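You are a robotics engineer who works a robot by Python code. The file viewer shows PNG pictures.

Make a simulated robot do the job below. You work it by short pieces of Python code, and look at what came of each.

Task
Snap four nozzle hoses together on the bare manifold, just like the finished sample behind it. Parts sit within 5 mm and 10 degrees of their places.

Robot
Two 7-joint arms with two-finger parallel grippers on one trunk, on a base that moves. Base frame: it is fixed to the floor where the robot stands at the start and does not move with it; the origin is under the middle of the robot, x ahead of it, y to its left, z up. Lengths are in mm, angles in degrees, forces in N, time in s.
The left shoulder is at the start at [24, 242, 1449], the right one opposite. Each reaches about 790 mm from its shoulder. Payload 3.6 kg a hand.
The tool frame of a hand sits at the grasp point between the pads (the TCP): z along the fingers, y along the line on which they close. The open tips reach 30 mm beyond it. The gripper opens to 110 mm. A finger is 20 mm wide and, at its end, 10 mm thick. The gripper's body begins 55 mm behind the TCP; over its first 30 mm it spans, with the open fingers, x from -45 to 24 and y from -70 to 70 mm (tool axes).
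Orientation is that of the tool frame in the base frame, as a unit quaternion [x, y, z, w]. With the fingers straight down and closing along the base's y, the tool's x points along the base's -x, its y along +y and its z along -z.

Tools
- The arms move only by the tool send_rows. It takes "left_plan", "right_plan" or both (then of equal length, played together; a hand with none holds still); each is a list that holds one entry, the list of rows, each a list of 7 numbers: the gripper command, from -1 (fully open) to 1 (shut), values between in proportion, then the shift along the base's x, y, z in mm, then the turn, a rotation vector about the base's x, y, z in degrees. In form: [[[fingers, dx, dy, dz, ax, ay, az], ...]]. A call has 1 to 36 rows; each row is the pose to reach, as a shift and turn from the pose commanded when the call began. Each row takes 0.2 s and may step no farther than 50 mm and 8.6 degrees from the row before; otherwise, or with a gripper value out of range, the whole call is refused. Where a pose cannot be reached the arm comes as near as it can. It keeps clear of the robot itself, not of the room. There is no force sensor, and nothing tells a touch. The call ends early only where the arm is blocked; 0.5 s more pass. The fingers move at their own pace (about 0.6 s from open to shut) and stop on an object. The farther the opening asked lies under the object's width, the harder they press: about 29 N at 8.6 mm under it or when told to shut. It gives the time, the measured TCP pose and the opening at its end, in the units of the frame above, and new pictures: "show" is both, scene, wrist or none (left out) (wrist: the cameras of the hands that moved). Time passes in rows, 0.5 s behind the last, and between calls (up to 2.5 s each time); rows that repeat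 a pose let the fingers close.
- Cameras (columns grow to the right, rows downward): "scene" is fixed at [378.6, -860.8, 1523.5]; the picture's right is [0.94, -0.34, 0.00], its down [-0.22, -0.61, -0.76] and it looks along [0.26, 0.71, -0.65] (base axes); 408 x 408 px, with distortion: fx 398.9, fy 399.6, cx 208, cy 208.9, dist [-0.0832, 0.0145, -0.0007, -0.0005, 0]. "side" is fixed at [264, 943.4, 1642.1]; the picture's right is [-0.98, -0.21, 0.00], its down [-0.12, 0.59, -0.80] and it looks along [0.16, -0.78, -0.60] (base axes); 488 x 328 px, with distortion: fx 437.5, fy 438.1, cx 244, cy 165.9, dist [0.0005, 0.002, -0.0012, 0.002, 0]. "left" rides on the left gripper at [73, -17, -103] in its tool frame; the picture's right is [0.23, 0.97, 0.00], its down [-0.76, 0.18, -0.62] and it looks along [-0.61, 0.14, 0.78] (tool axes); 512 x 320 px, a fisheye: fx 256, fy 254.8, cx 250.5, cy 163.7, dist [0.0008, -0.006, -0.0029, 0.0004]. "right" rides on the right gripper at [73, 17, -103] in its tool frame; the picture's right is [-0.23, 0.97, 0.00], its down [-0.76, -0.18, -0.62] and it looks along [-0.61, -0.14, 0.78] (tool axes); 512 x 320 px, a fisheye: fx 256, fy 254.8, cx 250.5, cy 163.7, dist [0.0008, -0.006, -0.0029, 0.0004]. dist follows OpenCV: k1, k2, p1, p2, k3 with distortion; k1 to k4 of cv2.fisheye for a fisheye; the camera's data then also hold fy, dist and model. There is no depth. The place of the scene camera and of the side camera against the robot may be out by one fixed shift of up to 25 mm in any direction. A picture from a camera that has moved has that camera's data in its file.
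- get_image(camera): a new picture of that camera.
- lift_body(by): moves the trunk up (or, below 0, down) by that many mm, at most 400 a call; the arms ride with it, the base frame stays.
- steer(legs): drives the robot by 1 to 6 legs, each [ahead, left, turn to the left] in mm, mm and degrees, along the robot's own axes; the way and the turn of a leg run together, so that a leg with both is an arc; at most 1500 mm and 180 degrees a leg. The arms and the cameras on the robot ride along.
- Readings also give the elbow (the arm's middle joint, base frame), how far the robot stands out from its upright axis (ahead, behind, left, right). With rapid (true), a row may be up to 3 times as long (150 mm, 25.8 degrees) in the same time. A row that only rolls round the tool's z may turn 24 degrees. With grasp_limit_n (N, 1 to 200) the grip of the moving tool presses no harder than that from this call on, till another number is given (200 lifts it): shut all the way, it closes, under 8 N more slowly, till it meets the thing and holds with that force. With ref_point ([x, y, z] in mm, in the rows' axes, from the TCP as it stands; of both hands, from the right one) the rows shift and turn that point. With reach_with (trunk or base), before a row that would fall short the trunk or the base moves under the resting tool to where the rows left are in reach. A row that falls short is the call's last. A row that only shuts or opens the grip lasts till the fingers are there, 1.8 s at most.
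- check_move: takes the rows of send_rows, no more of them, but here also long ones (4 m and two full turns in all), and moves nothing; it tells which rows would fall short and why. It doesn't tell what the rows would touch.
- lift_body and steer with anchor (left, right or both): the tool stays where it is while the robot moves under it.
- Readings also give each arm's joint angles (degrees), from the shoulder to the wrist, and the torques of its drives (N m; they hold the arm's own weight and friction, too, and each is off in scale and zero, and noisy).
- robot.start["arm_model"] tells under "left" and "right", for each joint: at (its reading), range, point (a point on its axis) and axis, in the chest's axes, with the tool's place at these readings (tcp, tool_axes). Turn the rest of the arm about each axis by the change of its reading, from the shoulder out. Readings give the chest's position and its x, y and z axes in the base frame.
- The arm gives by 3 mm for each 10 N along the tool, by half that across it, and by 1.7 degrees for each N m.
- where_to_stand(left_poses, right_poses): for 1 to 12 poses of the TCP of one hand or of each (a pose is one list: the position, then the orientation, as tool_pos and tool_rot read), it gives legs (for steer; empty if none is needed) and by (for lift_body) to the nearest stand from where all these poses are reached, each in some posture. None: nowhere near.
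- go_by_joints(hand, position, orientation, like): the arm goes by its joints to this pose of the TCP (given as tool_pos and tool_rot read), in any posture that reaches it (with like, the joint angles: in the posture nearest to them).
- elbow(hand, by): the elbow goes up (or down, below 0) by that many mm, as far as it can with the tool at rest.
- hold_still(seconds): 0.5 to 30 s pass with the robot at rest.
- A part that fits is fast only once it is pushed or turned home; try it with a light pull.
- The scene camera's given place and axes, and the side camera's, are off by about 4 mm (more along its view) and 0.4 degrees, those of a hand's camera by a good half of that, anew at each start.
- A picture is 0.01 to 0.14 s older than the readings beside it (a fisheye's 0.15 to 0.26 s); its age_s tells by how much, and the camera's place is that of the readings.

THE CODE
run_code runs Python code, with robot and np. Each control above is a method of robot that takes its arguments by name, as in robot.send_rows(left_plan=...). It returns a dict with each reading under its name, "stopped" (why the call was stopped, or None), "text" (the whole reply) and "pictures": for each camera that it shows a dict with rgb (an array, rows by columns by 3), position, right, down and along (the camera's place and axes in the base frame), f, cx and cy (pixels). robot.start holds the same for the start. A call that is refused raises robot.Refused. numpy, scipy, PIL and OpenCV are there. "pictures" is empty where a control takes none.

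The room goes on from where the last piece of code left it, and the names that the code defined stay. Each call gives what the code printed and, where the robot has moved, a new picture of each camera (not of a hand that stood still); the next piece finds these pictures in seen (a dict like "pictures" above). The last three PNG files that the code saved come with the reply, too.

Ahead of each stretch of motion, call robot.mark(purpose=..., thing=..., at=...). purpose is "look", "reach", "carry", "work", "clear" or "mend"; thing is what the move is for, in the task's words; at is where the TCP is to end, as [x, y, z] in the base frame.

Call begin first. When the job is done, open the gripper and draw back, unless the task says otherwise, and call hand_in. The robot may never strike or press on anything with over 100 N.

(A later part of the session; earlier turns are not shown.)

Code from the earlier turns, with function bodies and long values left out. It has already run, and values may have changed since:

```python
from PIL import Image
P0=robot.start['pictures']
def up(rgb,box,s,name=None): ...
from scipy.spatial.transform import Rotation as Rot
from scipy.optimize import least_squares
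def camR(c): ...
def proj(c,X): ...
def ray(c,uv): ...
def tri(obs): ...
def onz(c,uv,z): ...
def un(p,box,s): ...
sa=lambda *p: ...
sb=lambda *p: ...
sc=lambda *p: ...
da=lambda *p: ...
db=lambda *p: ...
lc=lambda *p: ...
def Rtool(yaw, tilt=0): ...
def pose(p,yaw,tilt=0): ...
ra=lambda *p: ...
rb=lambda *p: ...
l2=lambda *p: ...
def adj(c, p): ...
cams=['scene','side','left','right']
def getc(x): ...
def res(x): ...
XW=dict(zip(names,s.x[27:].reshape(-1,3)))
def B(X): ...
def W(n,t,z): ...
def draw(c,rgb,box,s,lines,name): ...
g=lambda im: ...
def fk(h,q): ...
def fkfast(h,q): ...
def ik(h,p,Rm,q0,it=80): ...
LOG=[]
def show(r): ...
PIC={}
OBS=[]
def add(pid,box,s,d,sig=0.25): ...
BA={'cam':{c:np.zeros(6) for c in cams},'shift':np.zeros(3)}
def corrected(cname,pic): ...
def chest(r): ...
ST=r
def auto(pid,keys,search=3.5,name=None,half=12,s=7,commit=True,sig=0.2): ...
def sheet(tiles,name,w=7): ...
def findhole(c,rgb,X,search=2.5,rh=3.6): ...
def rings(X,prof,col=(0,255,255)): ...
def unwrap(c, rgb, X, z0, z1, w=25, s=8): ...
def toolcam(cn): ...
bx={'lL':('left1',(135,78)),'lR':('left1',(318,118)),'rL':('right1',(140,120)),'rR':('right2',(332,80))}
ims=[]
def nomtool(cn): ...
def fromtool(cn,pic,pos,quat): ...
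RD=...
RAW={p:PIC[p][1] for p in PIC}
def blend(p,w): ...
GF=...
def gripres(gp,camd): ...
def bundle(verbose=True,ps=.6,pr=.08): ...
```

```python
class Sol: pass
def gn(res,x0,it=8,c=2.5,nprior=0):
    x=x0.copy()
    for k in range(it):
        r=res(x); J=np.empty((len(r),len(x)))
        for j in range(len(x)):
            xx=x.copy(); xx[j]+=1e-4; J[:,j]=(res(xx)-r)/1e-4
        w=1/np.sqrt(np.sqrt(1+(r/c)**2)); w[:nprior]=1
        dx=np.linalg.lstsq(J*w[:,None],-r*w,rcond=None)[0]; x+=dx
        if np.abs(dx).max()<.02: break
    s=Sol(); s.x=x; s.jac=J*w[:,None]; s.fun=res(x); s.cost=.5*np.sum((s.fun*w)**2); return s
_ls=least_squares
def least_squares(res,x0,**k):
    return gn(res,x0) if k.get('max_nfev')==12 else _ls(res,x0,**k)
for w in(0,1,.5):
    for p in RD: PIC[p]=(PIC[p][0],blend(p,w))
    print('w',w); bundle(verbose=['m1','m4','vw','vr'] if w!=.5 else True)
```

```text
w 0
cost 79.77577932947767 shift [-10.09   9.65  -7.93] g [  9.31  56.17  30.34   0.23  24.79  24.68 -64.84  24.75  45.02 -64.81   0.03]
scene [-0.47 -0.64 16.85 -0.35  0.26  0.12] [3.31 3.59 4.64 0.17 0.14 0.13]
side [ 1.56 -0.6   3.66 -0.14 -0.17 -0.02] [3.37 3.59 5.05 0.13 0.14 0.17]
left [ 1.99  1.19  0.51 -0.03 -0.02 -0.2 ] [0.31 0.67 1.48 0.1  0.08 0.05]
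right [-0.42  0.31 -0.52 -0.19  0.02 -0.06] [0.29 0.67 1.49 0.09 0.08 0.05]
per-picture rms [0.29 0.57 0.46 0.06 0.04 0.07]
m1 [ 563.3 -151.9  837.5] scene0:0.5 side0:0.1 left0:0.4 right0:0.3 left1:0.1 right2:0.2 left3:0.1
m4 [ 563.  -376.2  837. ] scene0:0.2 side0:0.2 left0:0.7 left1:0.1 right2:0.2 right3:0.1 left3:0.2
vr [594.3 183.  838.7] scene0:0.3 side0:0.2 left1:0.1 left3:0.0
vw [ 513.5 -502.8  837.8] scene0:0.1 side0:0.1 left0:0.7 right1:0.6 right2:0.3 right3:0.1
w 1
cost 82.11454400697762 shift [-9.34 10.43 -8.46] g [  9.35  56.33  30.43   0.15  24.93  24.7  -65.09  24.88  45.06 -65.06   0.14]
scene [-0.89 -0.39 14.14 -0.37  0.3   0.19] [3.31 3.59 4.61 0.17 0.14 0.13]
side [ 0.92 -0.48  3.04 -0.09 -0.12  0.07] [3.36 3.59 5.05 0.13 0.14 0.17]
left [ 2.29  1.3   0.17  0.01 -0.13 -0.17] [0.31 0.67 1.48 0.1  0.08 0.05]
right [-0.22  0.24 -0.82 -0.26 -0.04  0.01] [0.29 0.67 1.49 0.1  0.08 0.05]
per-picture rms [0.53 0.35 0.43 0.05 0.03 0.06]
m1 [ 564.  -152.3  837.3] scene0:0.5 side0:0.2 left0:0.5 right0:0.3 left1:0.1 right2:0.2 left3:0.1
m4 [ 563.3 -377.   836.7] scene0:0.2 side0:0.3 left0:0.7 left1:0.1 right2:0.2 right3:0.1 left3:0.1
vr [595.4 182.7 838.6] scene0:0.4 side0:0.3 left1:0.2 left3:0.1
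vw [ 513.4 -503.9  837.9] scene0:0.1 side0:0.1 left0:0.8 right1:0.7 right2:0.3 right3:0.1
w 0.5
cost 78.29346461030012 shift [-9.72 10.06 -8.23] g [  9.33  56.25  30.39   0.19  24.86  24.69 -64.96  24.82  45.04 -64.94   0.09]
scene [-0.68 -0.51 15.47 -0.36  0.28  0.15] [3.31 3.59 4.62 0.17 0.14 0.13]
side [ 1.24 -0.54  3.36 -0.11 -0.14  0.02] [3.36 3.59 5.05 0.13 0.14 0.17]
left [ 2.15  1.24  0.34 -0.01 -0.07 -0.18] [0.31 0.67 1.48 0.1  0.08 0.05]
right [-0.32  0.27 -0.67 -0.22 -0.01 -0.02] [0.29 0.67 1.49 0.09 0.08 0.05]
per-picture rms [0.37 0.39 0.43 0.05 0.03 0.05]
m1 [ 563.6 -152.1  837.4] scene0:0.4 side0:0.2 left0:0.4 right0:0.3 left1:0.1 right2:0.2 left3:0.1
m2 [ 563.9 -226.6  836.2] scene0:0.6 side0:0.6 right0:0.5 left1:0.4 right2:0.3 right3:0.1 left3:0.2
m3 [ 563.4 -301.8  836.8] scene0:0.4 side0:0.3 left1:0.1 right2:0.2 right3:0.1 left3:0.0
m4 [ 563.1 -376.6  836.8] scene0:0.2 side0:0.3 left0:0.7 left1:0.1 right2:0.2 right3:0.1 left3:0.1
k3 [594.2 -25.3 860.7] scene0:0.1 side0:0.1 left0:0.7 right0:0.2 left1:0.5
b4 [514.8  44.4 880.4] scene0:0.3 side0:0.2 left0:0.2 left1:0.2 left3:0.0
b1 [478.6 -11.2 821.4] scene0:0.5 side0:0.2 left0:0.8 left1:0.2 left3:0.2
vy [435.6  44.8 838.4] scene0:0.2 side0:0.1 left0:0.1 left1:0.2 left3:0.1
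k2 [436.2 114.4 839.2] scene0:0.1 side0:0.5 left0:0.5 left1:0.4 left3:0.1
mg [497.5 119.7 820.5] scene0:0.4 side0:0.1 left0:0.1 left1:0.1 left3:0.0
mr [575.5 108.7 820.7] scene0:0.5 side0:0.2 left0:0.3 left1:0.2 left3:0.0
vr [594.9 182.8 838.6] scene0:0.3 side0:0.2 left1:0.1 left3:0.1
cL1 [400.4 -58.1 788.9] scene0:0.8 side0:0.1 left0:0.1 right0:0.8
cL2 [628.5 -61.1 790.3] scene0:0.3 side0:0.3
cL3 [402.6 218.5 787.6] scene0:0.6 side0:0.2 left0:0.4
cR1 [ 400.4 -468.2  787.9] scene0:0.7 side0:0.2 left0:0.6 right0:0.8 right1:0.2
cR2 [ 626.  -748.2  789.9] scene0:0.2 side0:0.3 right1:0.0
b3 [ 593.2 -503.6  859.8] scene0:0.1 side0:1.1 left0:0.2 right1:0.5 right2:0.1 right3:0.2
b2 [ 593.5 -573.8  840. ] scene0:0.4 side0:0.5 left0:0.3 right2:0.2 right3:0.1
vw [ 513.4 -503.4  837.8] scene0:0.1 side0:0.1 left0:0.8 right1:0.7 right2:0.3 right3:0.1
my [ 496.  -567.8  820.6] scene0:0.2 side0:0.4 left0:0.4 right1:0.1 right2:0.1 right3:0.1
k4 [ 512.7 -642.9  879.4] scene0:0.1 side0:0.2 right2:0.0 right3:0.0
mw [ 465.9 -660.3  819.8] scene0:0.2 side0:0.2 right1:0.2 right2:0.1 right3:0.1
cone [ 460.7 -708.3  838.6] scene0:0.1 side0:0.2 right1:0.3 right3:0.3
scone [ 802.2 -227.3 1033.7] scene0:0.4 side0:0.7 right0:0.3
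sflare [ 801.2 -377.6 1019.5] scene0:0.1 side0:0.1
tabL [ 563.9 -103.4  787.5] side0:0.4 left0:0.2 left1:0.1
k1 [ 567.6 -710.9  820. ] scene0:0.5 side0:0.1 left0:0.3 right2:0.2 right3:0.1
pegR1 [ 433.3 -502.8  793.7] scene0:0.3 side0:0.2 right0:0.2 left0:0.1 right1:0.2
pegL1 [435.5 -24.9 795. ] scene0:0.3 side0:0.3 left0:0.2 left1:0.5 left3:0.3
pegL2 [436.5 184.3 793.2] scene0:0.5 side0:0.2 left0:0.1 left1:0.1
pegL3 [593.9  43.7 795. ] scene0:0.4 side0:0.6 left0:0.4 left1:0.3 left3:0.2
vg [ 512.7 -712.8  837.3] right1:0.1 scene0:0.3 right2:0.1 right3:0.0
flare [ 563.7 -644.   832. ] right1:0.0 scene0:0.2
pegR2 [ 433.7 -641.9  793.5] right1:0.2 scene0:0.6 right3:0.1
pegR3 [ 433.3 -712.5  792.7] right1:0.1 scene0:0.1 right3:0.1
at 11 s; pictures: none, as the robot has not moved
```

```python
ZB=788.5
CMD={h:dict(p=np.array(ST[h+'_tool_pos'],float),R=Rot.from_quat(ST[h+'_tool_rot']),g=-1.) for h in('left','right')}
def gw(w): return float(np.clip(1-w/55.,-1,1))
def RT(yaw=0,tilt=0): return Rtool(17+yaw,tilt)
def seg(start,pts,R=None,w=None,v=42,n=None,rfrac=(0,1),gfrac=(0,.6),rad=35):
    """smooth rows through bench-frame points (corners rounded); start/rows are (p,R,g)"""
    p0,R0,g0=start; P=[p0]+[W(*p) for p in pts]; R1=R0 if R is None else R; g1=g0 if w is None else gw(w)
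    D=[P[0]]
    for i in range(1,len(P)-1):
        a,b,c=P[i-1],P[i],P[i+1]; r1=min(rad,np.linalg.norm(b-a)*.5); r2=min(rad,np.linalg.norm(c-b)*.5)
        s=b+(a-b)/max(np.linalg.norm(a-b),1e-6)*r1; e=b+(c-b)/max(np.linalg.norm(c-b),1e-6)*r2
        D+=[(1-u)**2*s+2*u*(1-u)*b+u*u*e for u in np.linspace(0,1,12)]
    D.append(P[-1]); D=np.array(D); L=np.r_[0,np.cumsum(np.linalg.norm(np.diff(D,axis=0),axis=1)+1e-9)]
    rv=(R1*R0.inv()).as_rotvec(); an=np.degrees(np.linalg.norm(rv))
    if n is None: n=int(max(2,np.ceil(L[-1]/v*1.3),np.ceil(an/7.5*1.3/(rfrac[1]-rfrac[0]))))
    u=(np.arange(n)+.5)/n; sp=np.minimum(1,np.minimum(u,1-u)/.22); s=np.cumsum(sp)/sp.sum()
    rows=[]
    for k,sk in enumerate(s):
        p=np.array([np.interp(sk*L[-1],L,D[:,j]) for j in range(3)])
        fr=np.clip((sk-rfrac[0])/(rfrac[1]-rfrac[0]),0,1); fg=np.clip(((k+1)/n-gfrac[0])/(gfrac[1]-gfrac[0]),0,1)
        rows.append((p,Rot.from_rotvec(rv*fr)*R0,g0+(g1-g0)*fg))
    return rows
class Plan:
    def __init__(s,h): s.h=h; c=CMD[h]; s.start=(c['p'].copy(),c['R'],c['g']); s.rows=[]
    def last(s): return s.rows[-1] if s.rows else s.start
    def go(s,*pts,**k): s.rows+=seg(s.last(),list(pts),**k); return s
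    def grip(s,w,n=1): p,R,_=s.last(); s.rows+=[(p,R,gw(w))]*n; return s
    def wait(s,n): s.rows+=[s.last()]*n; return s
    def arr(s,n):
        rows=s.rows+[s.last()]*(n-len(s.rows)); p0,R0,_=s.start
        return [[[float(gg)]+[float(x) for x in p-p0]+[float(x) for x in np.degrees((R*R0.inv()).as_rotvec())] for p,R,gg in rows]]
def rep(r):
    print('t',r['time_s'],'stopped',r['stopped'])
    for h in('left','right'):
        p=np.array(r[h+'_tool_pos']); e=np.degrees((Rot.from_quat(r[h+'_tool_rot'])*CMD[h]['R'].inv()).as_rotvec())
        print(' ',h,B(p).round(1),'off',B(p-CMD[h]['p']).round(1),'rot',B(e).round(1),'w',r[h+'_width'],'q',r[h+'_joint angles'],'tq',r[h+'_joint torques'])
def run(*plans,check=False,**k):
    global ST
    n=max(len(p.rows) for p in plans); a={p.h+'_plan':p.arr(n) for p in plans}
    if check: print(n,robot.check_move(**a)['text']); return
    r=robot.send_rows(**a,**k); ST=r; LOG.append(r)
    for p in plans: CMD[p.h]['p'],CMD[p.h]['R'],CMD[p.h]['g']=p.last()
    rep(r)
    if r['stopped']: print(r['text'])
    return r
def snap(cn,n=3):
    ps=[robot.get_image(camera=cn)['pictures'][cn] for i in range(n)]
    p=dict(ps[-1]); p['rgb']=np.round(np.mean([q['rgb'] for q in ps],0)).astype(np.uint8)
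    pid=f"{cn}{len(PIC)}"; PIC[pid]=(cn,p); RAW[pid]=p
    if cn in('left','right'): RD[pid]=ST; PIC[pid]=(cn,blend(pid,.5))
    return pid
def mark(purpose,thing,p): robot.mark(purpose=purpose,thing=thing,at=[float(round(x,1)) for x in (p.last()[0])])
vw=B(XW['vw']); vr=B(XW['vr'])
pr=Plan('right').go((vw[0],vw[1],ZB+42),R=RT(),w=48,v=28,gfrac=(0,.45))
pl=Plan('left').go((vr[0],vr[1]-25,945),(vr[0],vr[1],915),R=RT(),w=48,rad=60)
run(pr,pl,check=True)
mark('reach','white valve piece (right hand) and red valve piece (left hand)',pr)
r=run(pr,pl)
```

```text
11 every row is in reach
t 14.1 stopped None
  left [594.1 182.6 915. ] off [-0.7 -0.3  0. ] rot [-0.2 -0.1 -0.1] w 47.9 q [65.7, 61.7, -80.2, 77.3, 105.1, -85.3, 40.5] tq [12.45, 5.84, 6.56, 0.99, -0.16, 0.17, 0.17]
  right [ 513.9 -500.8  829. ] off [ 0.5  2.5 -1.5] rot [-0.1  0.1 -0.1] w 47.5 q [54.2, 45.7, -85.6, 100.0, 81.8, -84.9, 83.5] tq [12.41, 3.45, 6.15, 1.91, 0.23, 0.02, 0.04]
at 14 s; pictures: scene, right, left, side
```

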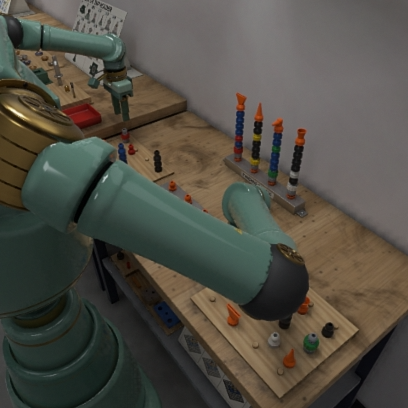

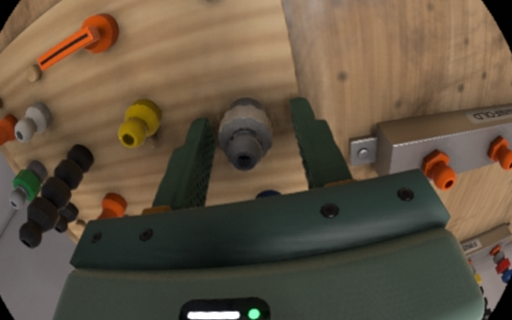

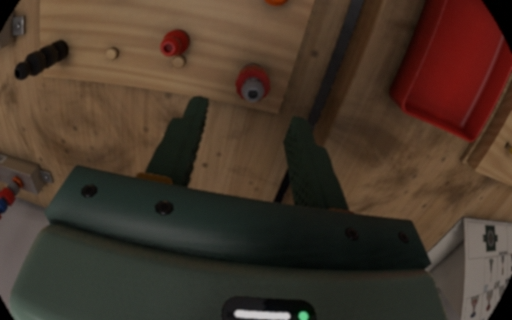

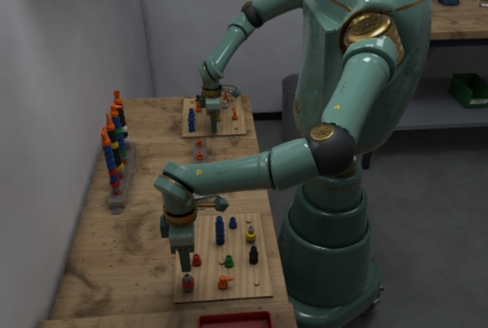

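```python
pR=snap('right'); pL=snap('left')
t=auto(pR,['vw','my','mw','vg','k4','m4','m3'],search=7,half=20,s=4)+auto(pL,['vr','mr','k3'],search=5,half=20,s=4)
sheet(t,'a.png')
bundle(verbose=['vw','vr','mr','m4','m3','my','k3'])
def intool(pid,X,z=None):
    # bore of a part in the tool frame, from the ray of this picture and its height
    cn,pic=PIC[pid]; c=corrected(cn,pic); uv,sc,edge=findhole(c,pic['rgb'],X,9)
    Xw=onz(c,uv,X[2] if z is None else z)
    ct=adj(nomtool(cn),BA['cam'][cn]); v=camR(c)@(Xw-c['position'])
    return ct['position']+camR(ct).T@v, Xw, sc
print(intool(pR,XW['vw']),intool(pL,XW['vr']))
up(g(PIC[pR][1]['rgb']),(170,70,350,210),6,'b.png');
```

```text
cost 83.5966448498578 shift [-9.41 11.67 -8.55] g [  9.34  56.29  30.37   0.33  24.96  24.76 -64.96  24.94  45.15 -64.94   0.08]
scene [-0.67 -0.02 12.96 -0.38  0.3   0.16] [3.3  3.58 4.53 0.17 0.13 0.13]
side [ 0.91 -0.32 -0.26 -0.1  -0.11  0.03] [3.35 3.58 4.9  0.13 0.14 0.17]
left [ 2.15  1.09  0.11 -0.04 -0.07 -0.17] [0.3  0.67 1.46 0.09 0.08 0.05]
right [-0.3   0.13 -0.88 -0.25 -0.03 -0.02] [0.28 0.67 1.47 0.08 0.07 0.05]
per-picture rms [0.5  0.42 0.59 0.04 0.03 0.04]
m3 [ 563.7 -301.6  836.3] scene0:0.4 side0:0.2 left1:0.1 right2:0.2 right3:0.1 left3:0.0
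m4 [ 563.5 -376.4  836.3] scene0:0.2 side0:0.2 left0:0.7 left1:0.1 right2:0.2 right3:0.1 left3:0.2 right9:0.0
k3 [595.1 -24.4 859.8] scene0:0.1 side0:0.2 left0:0.7 right0:0.2 left1:0.5
mr [576.9 110.9 819.1] scene0:0.5 side0:0.2 left0:0.3 left1:0.3 left3:0.1 left10:0.1
vr [596.1 185.3 837.3] scene0:0.3 side0:0.1 left1:0.2 left3:0.1 left10:0.0
vw [ 513.8 -503.4  836.7] scene0:0.1 side0:0.2 left0:0.6 right1:0.8 right2:0.3 right3:0.1 right9:0.0
my [ 496.3 -567.9  819.8] scene0:0.2 side0:0.5 left0:0.4 right1:0.1 right2:0.1 right3:0.1 right9:0.1
(array([ 1.29, -3.38, -8.15]), array([ 638.25, -330.93,  836.7 ]), np.float64(0.5776307413303119)) (array([-1.77,  3.93, 77.48]), array([516.36, 352.6 , 837.34]), np.float64(0.694491398444849))
at 14 s; pictures: a.png, b.png
```

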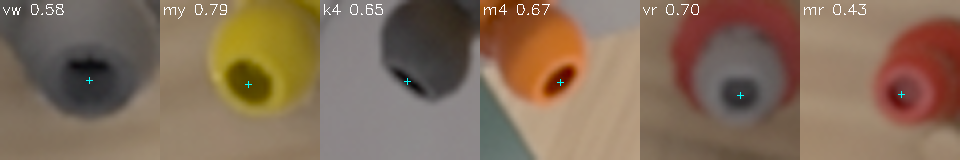

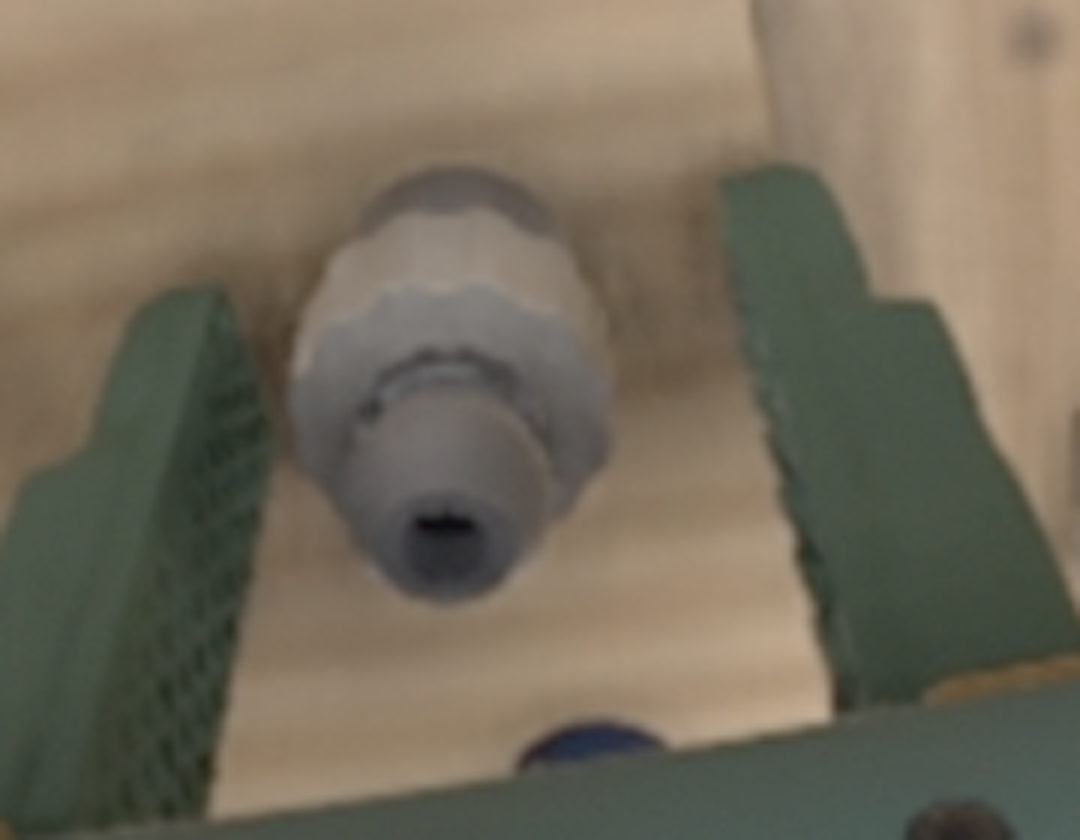

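```python
CMD['right']['p']=W(514.9,-500.3,828.8)
CMD['left']['p']=W(594.3,182.0,915)
pr=Plan('right').go((513.8,-503.4,829),n=1).grip(0,1)
mark('reach','white valve piece',pr)
r=run(pr)
pR=snap('right'); print(intool(pR,XW['vw']))
up(g(PIC[pR][1]['rgb']),(170,70,350,210),6,'b.png');
```

```text
t 15.2 stopped None
  left [594.8 183.9 914.1] off [ 0.5  1.9 -0.9] rot [-0.2 -0.1  0. ] w 47.9 q [65.8, 61.7, -80.2, 77.3, 105.1, -85.4, 40.6] tq [12.6, 5.23, 6.42, 0.07, -0.05, 0.12, 0.12]
  right [ 513.7 -504.1  828.5] off [-0.1 -0.7 -0.5] rot [-0.1  0.2 -0.1] w 27.3 q [54.2, 46.2, -85.5, 100.2, 81.9, -84.8, 83.0] tq [12.36, 3.56, 6.06, 1.71, 0.16, 0.08, 0.08]
(array([ 0.59, -0.26, -7.58]), array([ 638.42, -331.6 ,  836.7 ]), np.float64(0.5652366953637817))
at 15 s; pictures: scene, right, side, b.png
```

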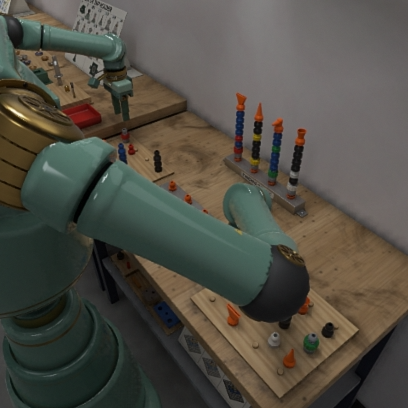

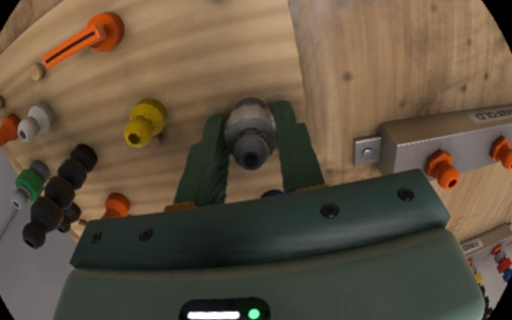

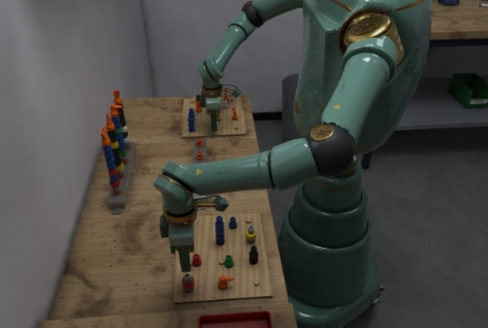

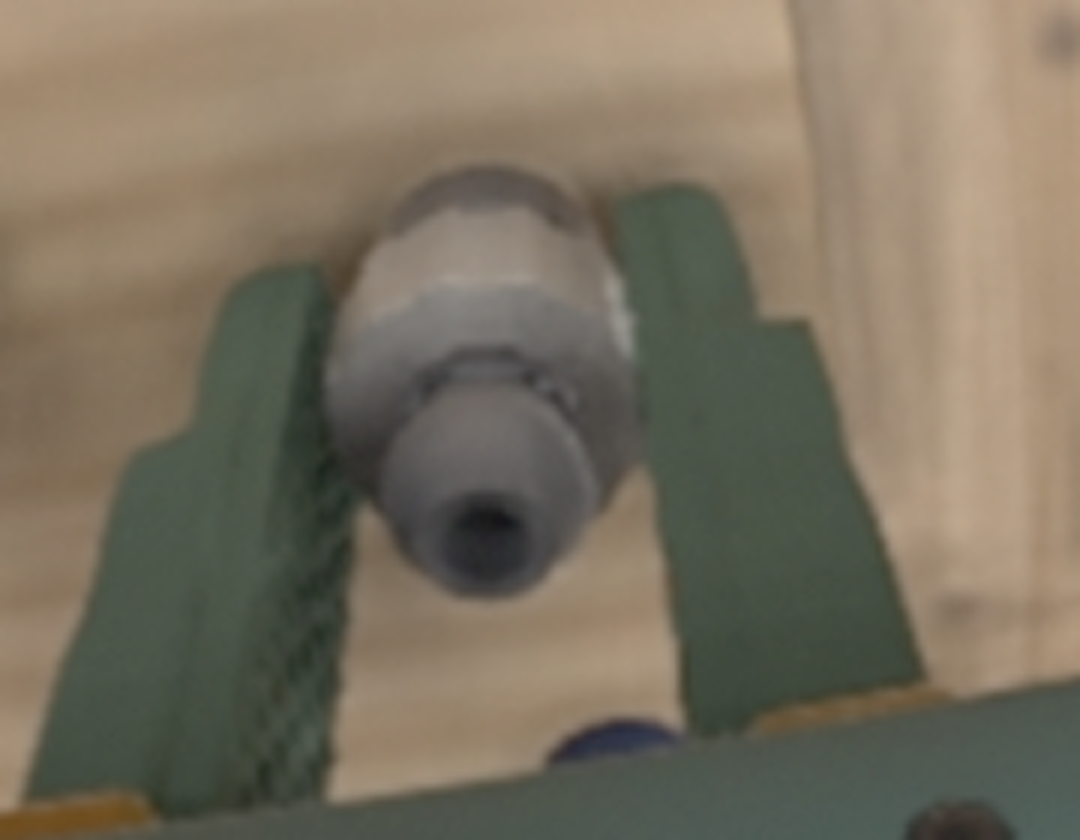

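```python
PORT={i:np.array([563.6,-151.6-75*(i-1)]) for i in(1,2,3,4)}; ZP=836.4
pr=Plan('right').go((513.8,-503.4,918),(PORT[4][0]+.6,PORT[4][1]+.2,918),rad=45)
c=B(CMD['left']['p'])
pl=Plan('left').go((c[0]+1.8,c[1]+3.9,885),(c[0]+1.8,c[1]+3.9,830),v=22)
mark('carry','white valve piece to port 4 of the manifold',pr)
r=run(pr,pl)
pR=snap('right'); pL=snap('left')
print(intool(pL,XW['vr']))
print(intool(pR,XW['m4']))
up(g(PIC[pR][1]['rgb']),(170,40,350,200),6,'b.png');up(g(PIC[pL][1]['rgb']),(170,70,350,210),6,'a.png');
```

```text
t 17.1 stopped None
  left [595.1 186.7 828.9] off [-1.   0.8 -1.1] rot [-0.2 -0.1 -0.1] w 47.9 q [57.6, 53.3, -79.6, 62.7, 100.0, -73.9, 30.4] tq [13.45, 6.42, 5.51, 0.56, -0.1, 0.18, 0.14]
  right [ 561.8 -378.8  920.1] off [-2.4 -2.4  2.1] rot [-0.1  0.1 -0.1] w 27.3 q [68.2, 27.6, -85.9, 95.1, 97.7, -101.4, 99.5] tq [15.66, 1.04, 6.93, 2.11, 0.15, 0.13, -0.01]
(array([ 0.83, -0.5 , -8.49]), array([515.15, 351.63, 837.34]), np.float64(0.818136753345116))
(array([-1.79,  2.23, 83.95]), array([ 649.9 , -194.64,  836.34]), np.float64(0.43645687956564666))
at 17 s; pictures: scene, right, left, side, b.png, a.png
```

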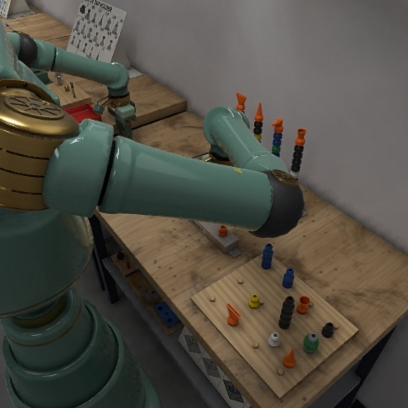

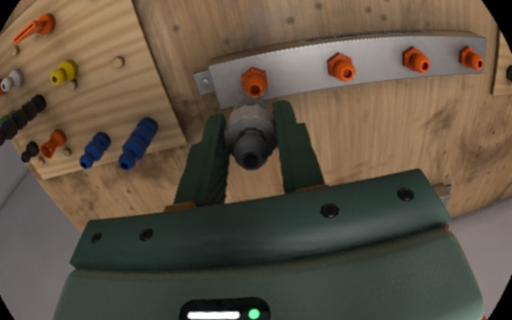

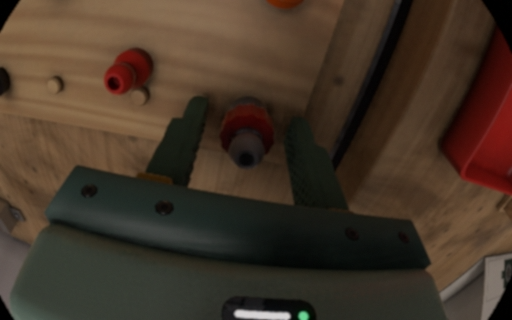

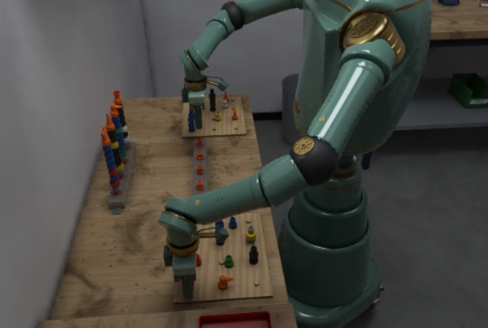

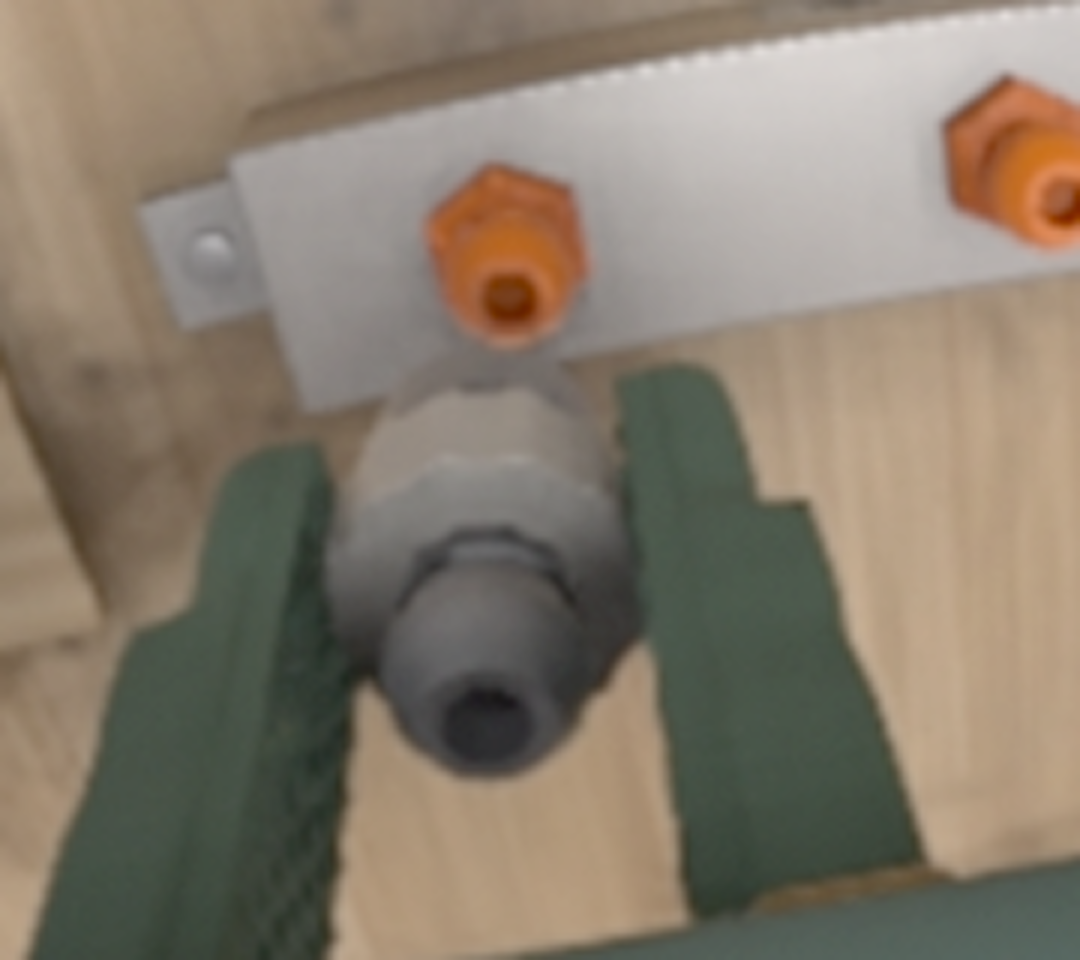

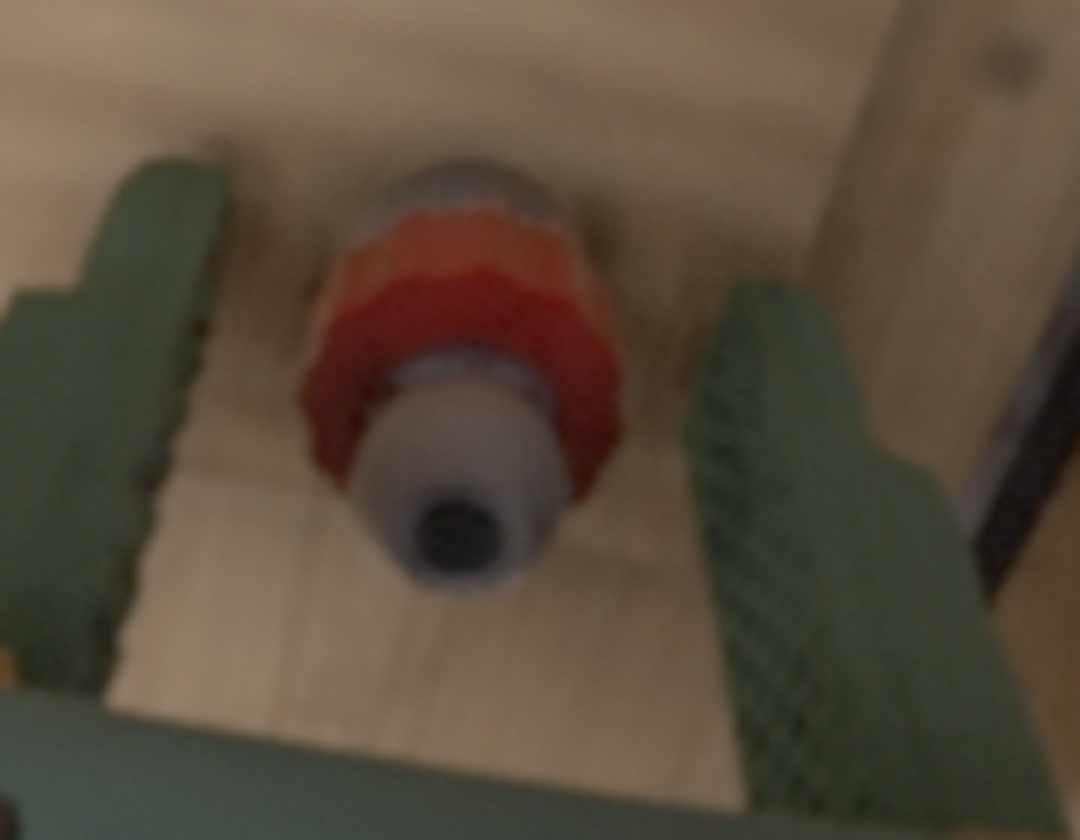

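```python
def rebase(h,pid=None):
    # take the measured pose as the estimate of what is commanded (used in free air only)
    p=np.array(ST[h+'_tool_pos'],float)
    if pid: 
        c=PIC[pid][1]; p=c['position']-Rot.from_quat(ST[h+'_tool_rot']).apply(nomtool(h)['position'])
    CMD[h]['p']=p
rebase('right',pR); c=B(CMD['right']['p']); print(c)
pr=Plan('right').go((c[0]+2.4,c[1]+2.5,895),(c[0]+2.4,c[1]+2.5,875),v=14)
rebase('left',pL); c=B(CMD['left']['p'])
pl=Plan('left').go((c[0]-.5,c[1]-.4,c[2]),n=1).grip(0,3)
mark('carry','white valve piece onto port 4',pr)
r=run(pr,pl)
pR=snap('right'); pL=snap('left')
def campose(pid):
    cn,c=PIC[pid]; return B(c['position']-Rot.from_quat(RD[pid][cn+'_tool_rot']).apply(nomtool(cn)['position']))
print(campose(pR),intool(pR,XW['m3']),B(XW['m3']))
print(intool(pL,XW['vr']))
up(g(PIC[pR][1]['rgb']),(170,40,370,200),6,'b.png');
```

```text
[ 562.85 -378.12  920.23]
t 18.4 stopped None
  left [597.5 186.1 829.7] off [1.7 0.4 0.8] rot [-0.2 -0.1 -0.1] w 27.8 q [57.6, 53.3, -79.6, 62.5, 100.0, -74.0, 30.2] tq [13.2, 5.9, 5.76, 0.32, -0.09, 0.18, 0.08]
  right [ 565.9 -375.7  874.7] off [ 0.6 -0.  -0.3] rot [-0.1  0.2 -0.1] w 27.3 q [63.4, 25.2, -86.2, 88.7, 91.2, -96.1, 94.3] tq [15.03, 0.37, 6.27, 2.38, 0.15, 0.07, 0.07]
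[ 566.2  -375.03  873.86] (array([ 2.44, 74.36, 37.49]), array([ 627.23, -122.83,  836.32]), np.float64(0.6498210797941857)) [ 563.73 -301.62  836.32]
(array([-0.56, -0.02, -7.76]), array([517.23, 352.91, 837.34]), np.float64(0.643572082929871))
at 18 s; pictures: scene, right, left, side, b.png
```

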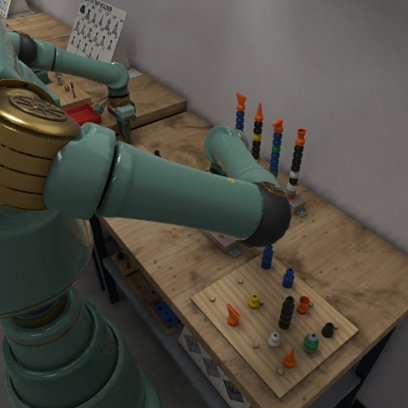

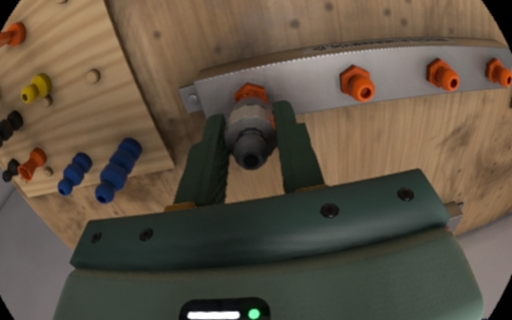

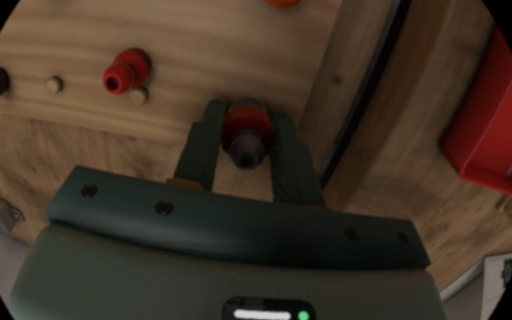

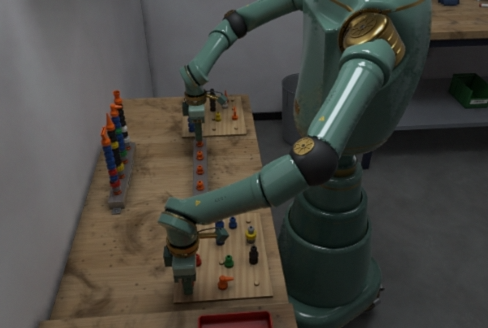

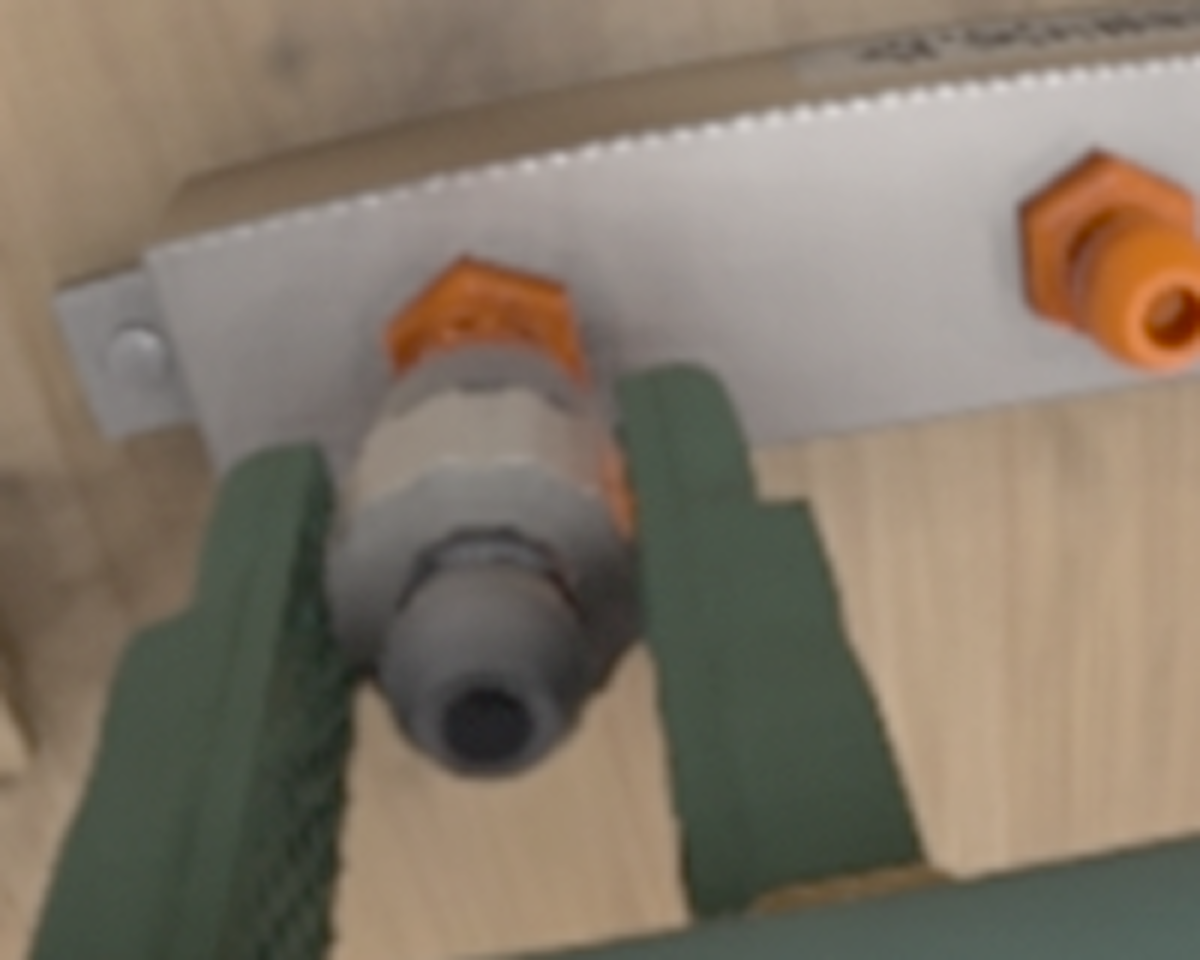

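```python
def force(h,r,ref):
    # estimate of the force on the hand (bench axes) from the change of the drive torques
    cp,ca=chest(r); a,b,pts,axs=fkfast(h,r[h+'_joint angles']); J=np.cross(axs,a-pts)/1000
    dt=np.array(r[h+'_joint torques'])-np.array(ref[h+'_joint torques'])
    return B(ca.T@np.linalg.lstsq(J,-dt,rcond=None)[0]).round(1)
def pnp(pid,keys,search=4):
    cn,pic=PIC[pid]; c=corrected(cn,pic); U=[];X=[]
    for k in keys:
        p=proj(c,XW[k])[0]
        if not(8<p[0]<504 and 8<p[1]<312): continue
        uv,s_,e=findhole(c,pic['rgb'],XW[k],search)
        if not e and s_>.2: U.append(uv);X.append(XW[k])
    if not U: return campose(pid),0
    U=np.array(U);X=np.array(X)
    s=_ls(lambda d:np.r_[((proj(c,X-d)-U)/.35).ravel(),d/.6],np.zeros(3),loss='soft_l1')
    return campose(pid)+B(s.x),len(U)
print(pnp(pR,['m1','m2','m3','my','b2','b3']))
REF=ST; c=B(CMD['right']['p'])
pr=Plan('right').go((c[0]-1.6,c[1]-.7,c[2]-1.5),(c[0]-1.6,c[1]-.7,865),n=4)
mark('work','white valve piece: press onto port 4',pr)
r=run(pr); print(force('right',r,REF))
pR=snap('right'); print(pnp(pR,['m1','m2','m3','my','b2','b3']))
def inhand(pid,zt):
    cn,pic=PIC[pid]; ct=adj(nomtool(cn),BA['cam'][cn]); uv,s_,e=findhole(ct,pic['rgb'],np.array([0,0,zt]),12)
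    return onz(ct,uv,zt).round(2),uv.round(1)
print(inhand(pR,-7.6))
up(g(PIC[pR][1]['rgb']),(170,40,370,200),6,'b.png');
```

```text
(array([ 565.71, -376.07,  874.85]), 5)
t 19.4 stopped None
  left [597.4 186.3 829.7] off [1.5 0.6 0.8] rot [-0.2 -0.1 -0.1] w 27.8 q [57.6, 53.3, -79.6, 62.5, 100.0, -74.0, 30.2] tq [13.07, 6.12, 5.75, 0.26, -0.1, 0.15, 0.06]
  right [ 564.6 -376.9  865. ] off [ 0.9 -0.6  0. ] rot [ 0.1  0.1 -0.2] w 27.3 q [62.3, 25.1, -86.3, 87.9, 89.7, -94.7, 93.3] tq [13.07, 1.01, 5.34, 1.09, 0.09, -0.21, 0.01]
[-1.5  0.1  6.1]
(array([ 564.48, -376.6 ,  865.03]), 5)
(array([ 0.24, -0.24, -7.6 ]), array([250.8, 160.5]))
at 19 s; pictures: scene, right, side, b.png
```

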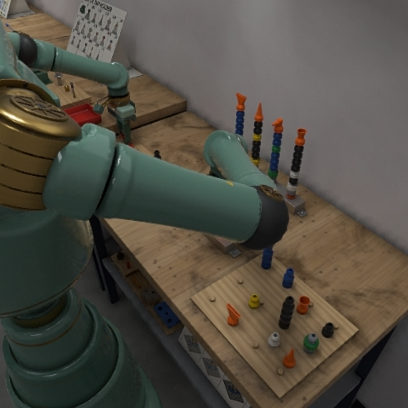

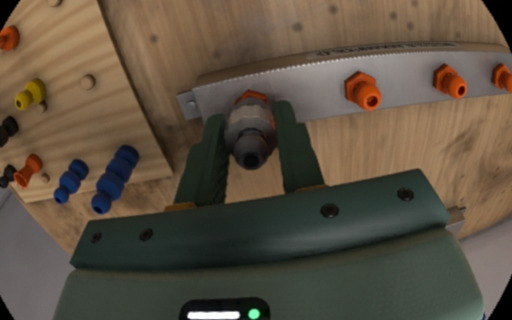

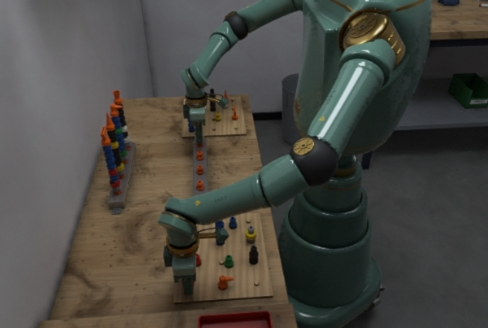

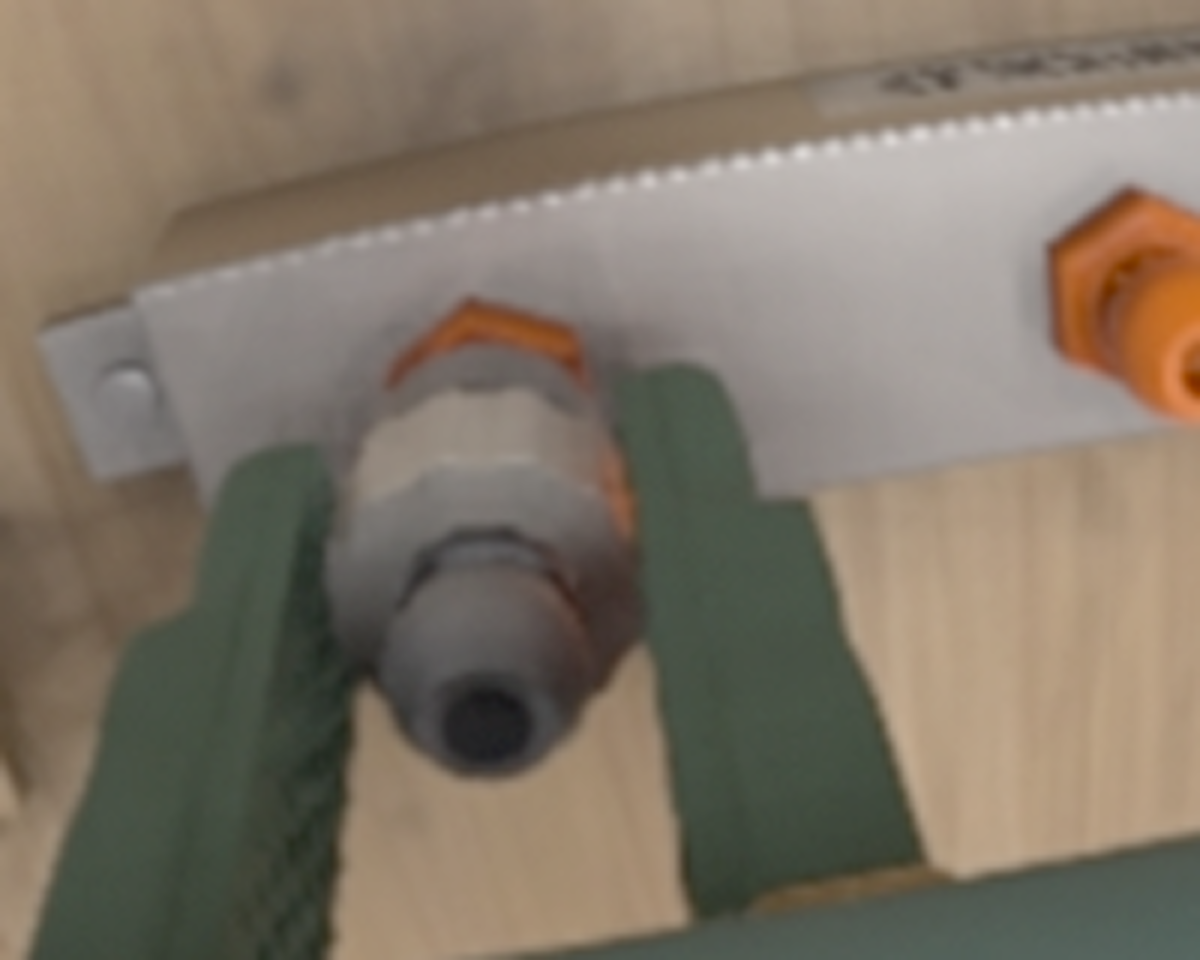

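```python
c=B(CMD['right']['p'])
pr=Plan('right').go((c[0],c[1],860),n=2)
mark('work','white valve piece: press onto port 4',pr)
r=run(pr); print(force('right',r,REF))
pR=snap('right'); print(pnp(pR,['m1','m2','m3','my','b2','b3'],6)); print(inhand(pR,-7.6))
up(g(PIC[pR][1]['rgb']),(170,40,370,200),6,'b.png');
```

```text
t 20.0 stopped None
  left [595.5 187.  829.8] off [-0.4  1.2  0.9] rot [-0.2 -0.1 -0.1] w 27.8 q [57.5, 53.2, -79.6, 62.4, 100.0, -73.9, 30.2] tq [12.94, 5.98, 5.54, 0.08, 0.03, 0.15, 0.1]
  right [ 564.6 -376.6  865.2] off [ 0.9 -0.3  5.2] rot [ 0.   0.1 -0.2] w 27.3 q [62.3, 24.9, -86.2, 87.6, 89.7, -94.8, 93.2] tq [8.5, 0.91, 2.72, -0.43, -0.06, 0.21, 0.03]
[-3.6 -2.4 19.5]
(array([ 564.56, -376.42,  864.27]), 5)
(array([ 0.49, -0.23, -7.6 ]), array([250.7, 160.1]))
at 20 s; pictures: scene, side, b.png
```

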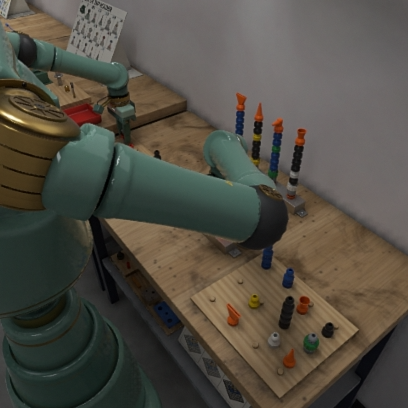

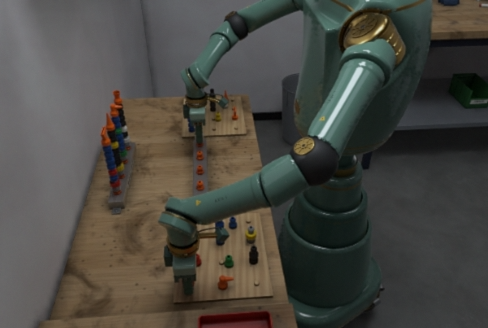

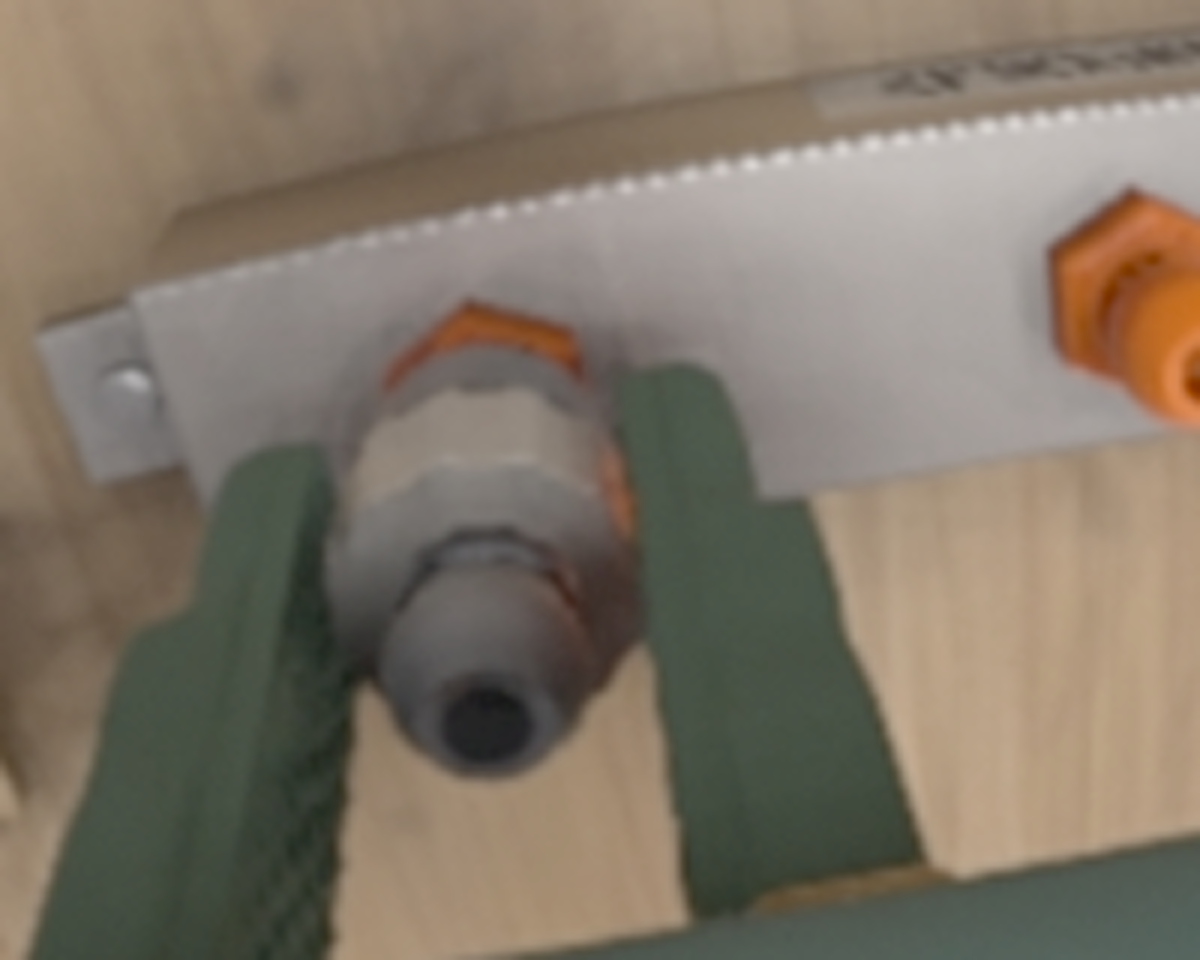

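```python
c=B(CMD['right']['p'])
pr=Plan('right').go((c[0],c[1],868.5),n=2)
mark('work','white valve piece: light pull to test the snap',pr)
r=run(pr); print(force('right',r,REF))
pR=snap('right'); print(pnp(pR,['m1','m2','m3','my','b2','b3'],6)); print(inhand(pR,-7.6))
up(g(PIC[pR][1]['rgb']),(170,40,370,200),6,'b.png');
```

```text
t 20.7 stopped None
  left [595.8 187.1 829.6] off [-0.   1.3  0.7] rot [-0.2  0.   0. ] w 27.8 q [57.6, 53.3, -79.6, 62.6, 100.1, -74.0, 30.3] tq [13.48, 6.41, 5.68, 0.26, -0.05, 0.17, 0.08]
  right [ 564.1 -376.5  864.9] off [ 0.4 -0.2 -3.6] rot [ 0.   0.1 -0.2] w 27.3 q [62.4, 25.3, -86.3, 88.3, 89.7, -94.9, 93.7] tq [14.98, 2.48, 6.25, 2.49, 0.21, -0.59, 0.02]
[ 3.5  4.9 -4.2]
(array([ 564.31, -376.01,  864.92]), 5)
(array([ 0.35, -0.16, -7.6 ]), array([250.9, 160.3]))
at 21 s; pictures: scene, side, b.png
```

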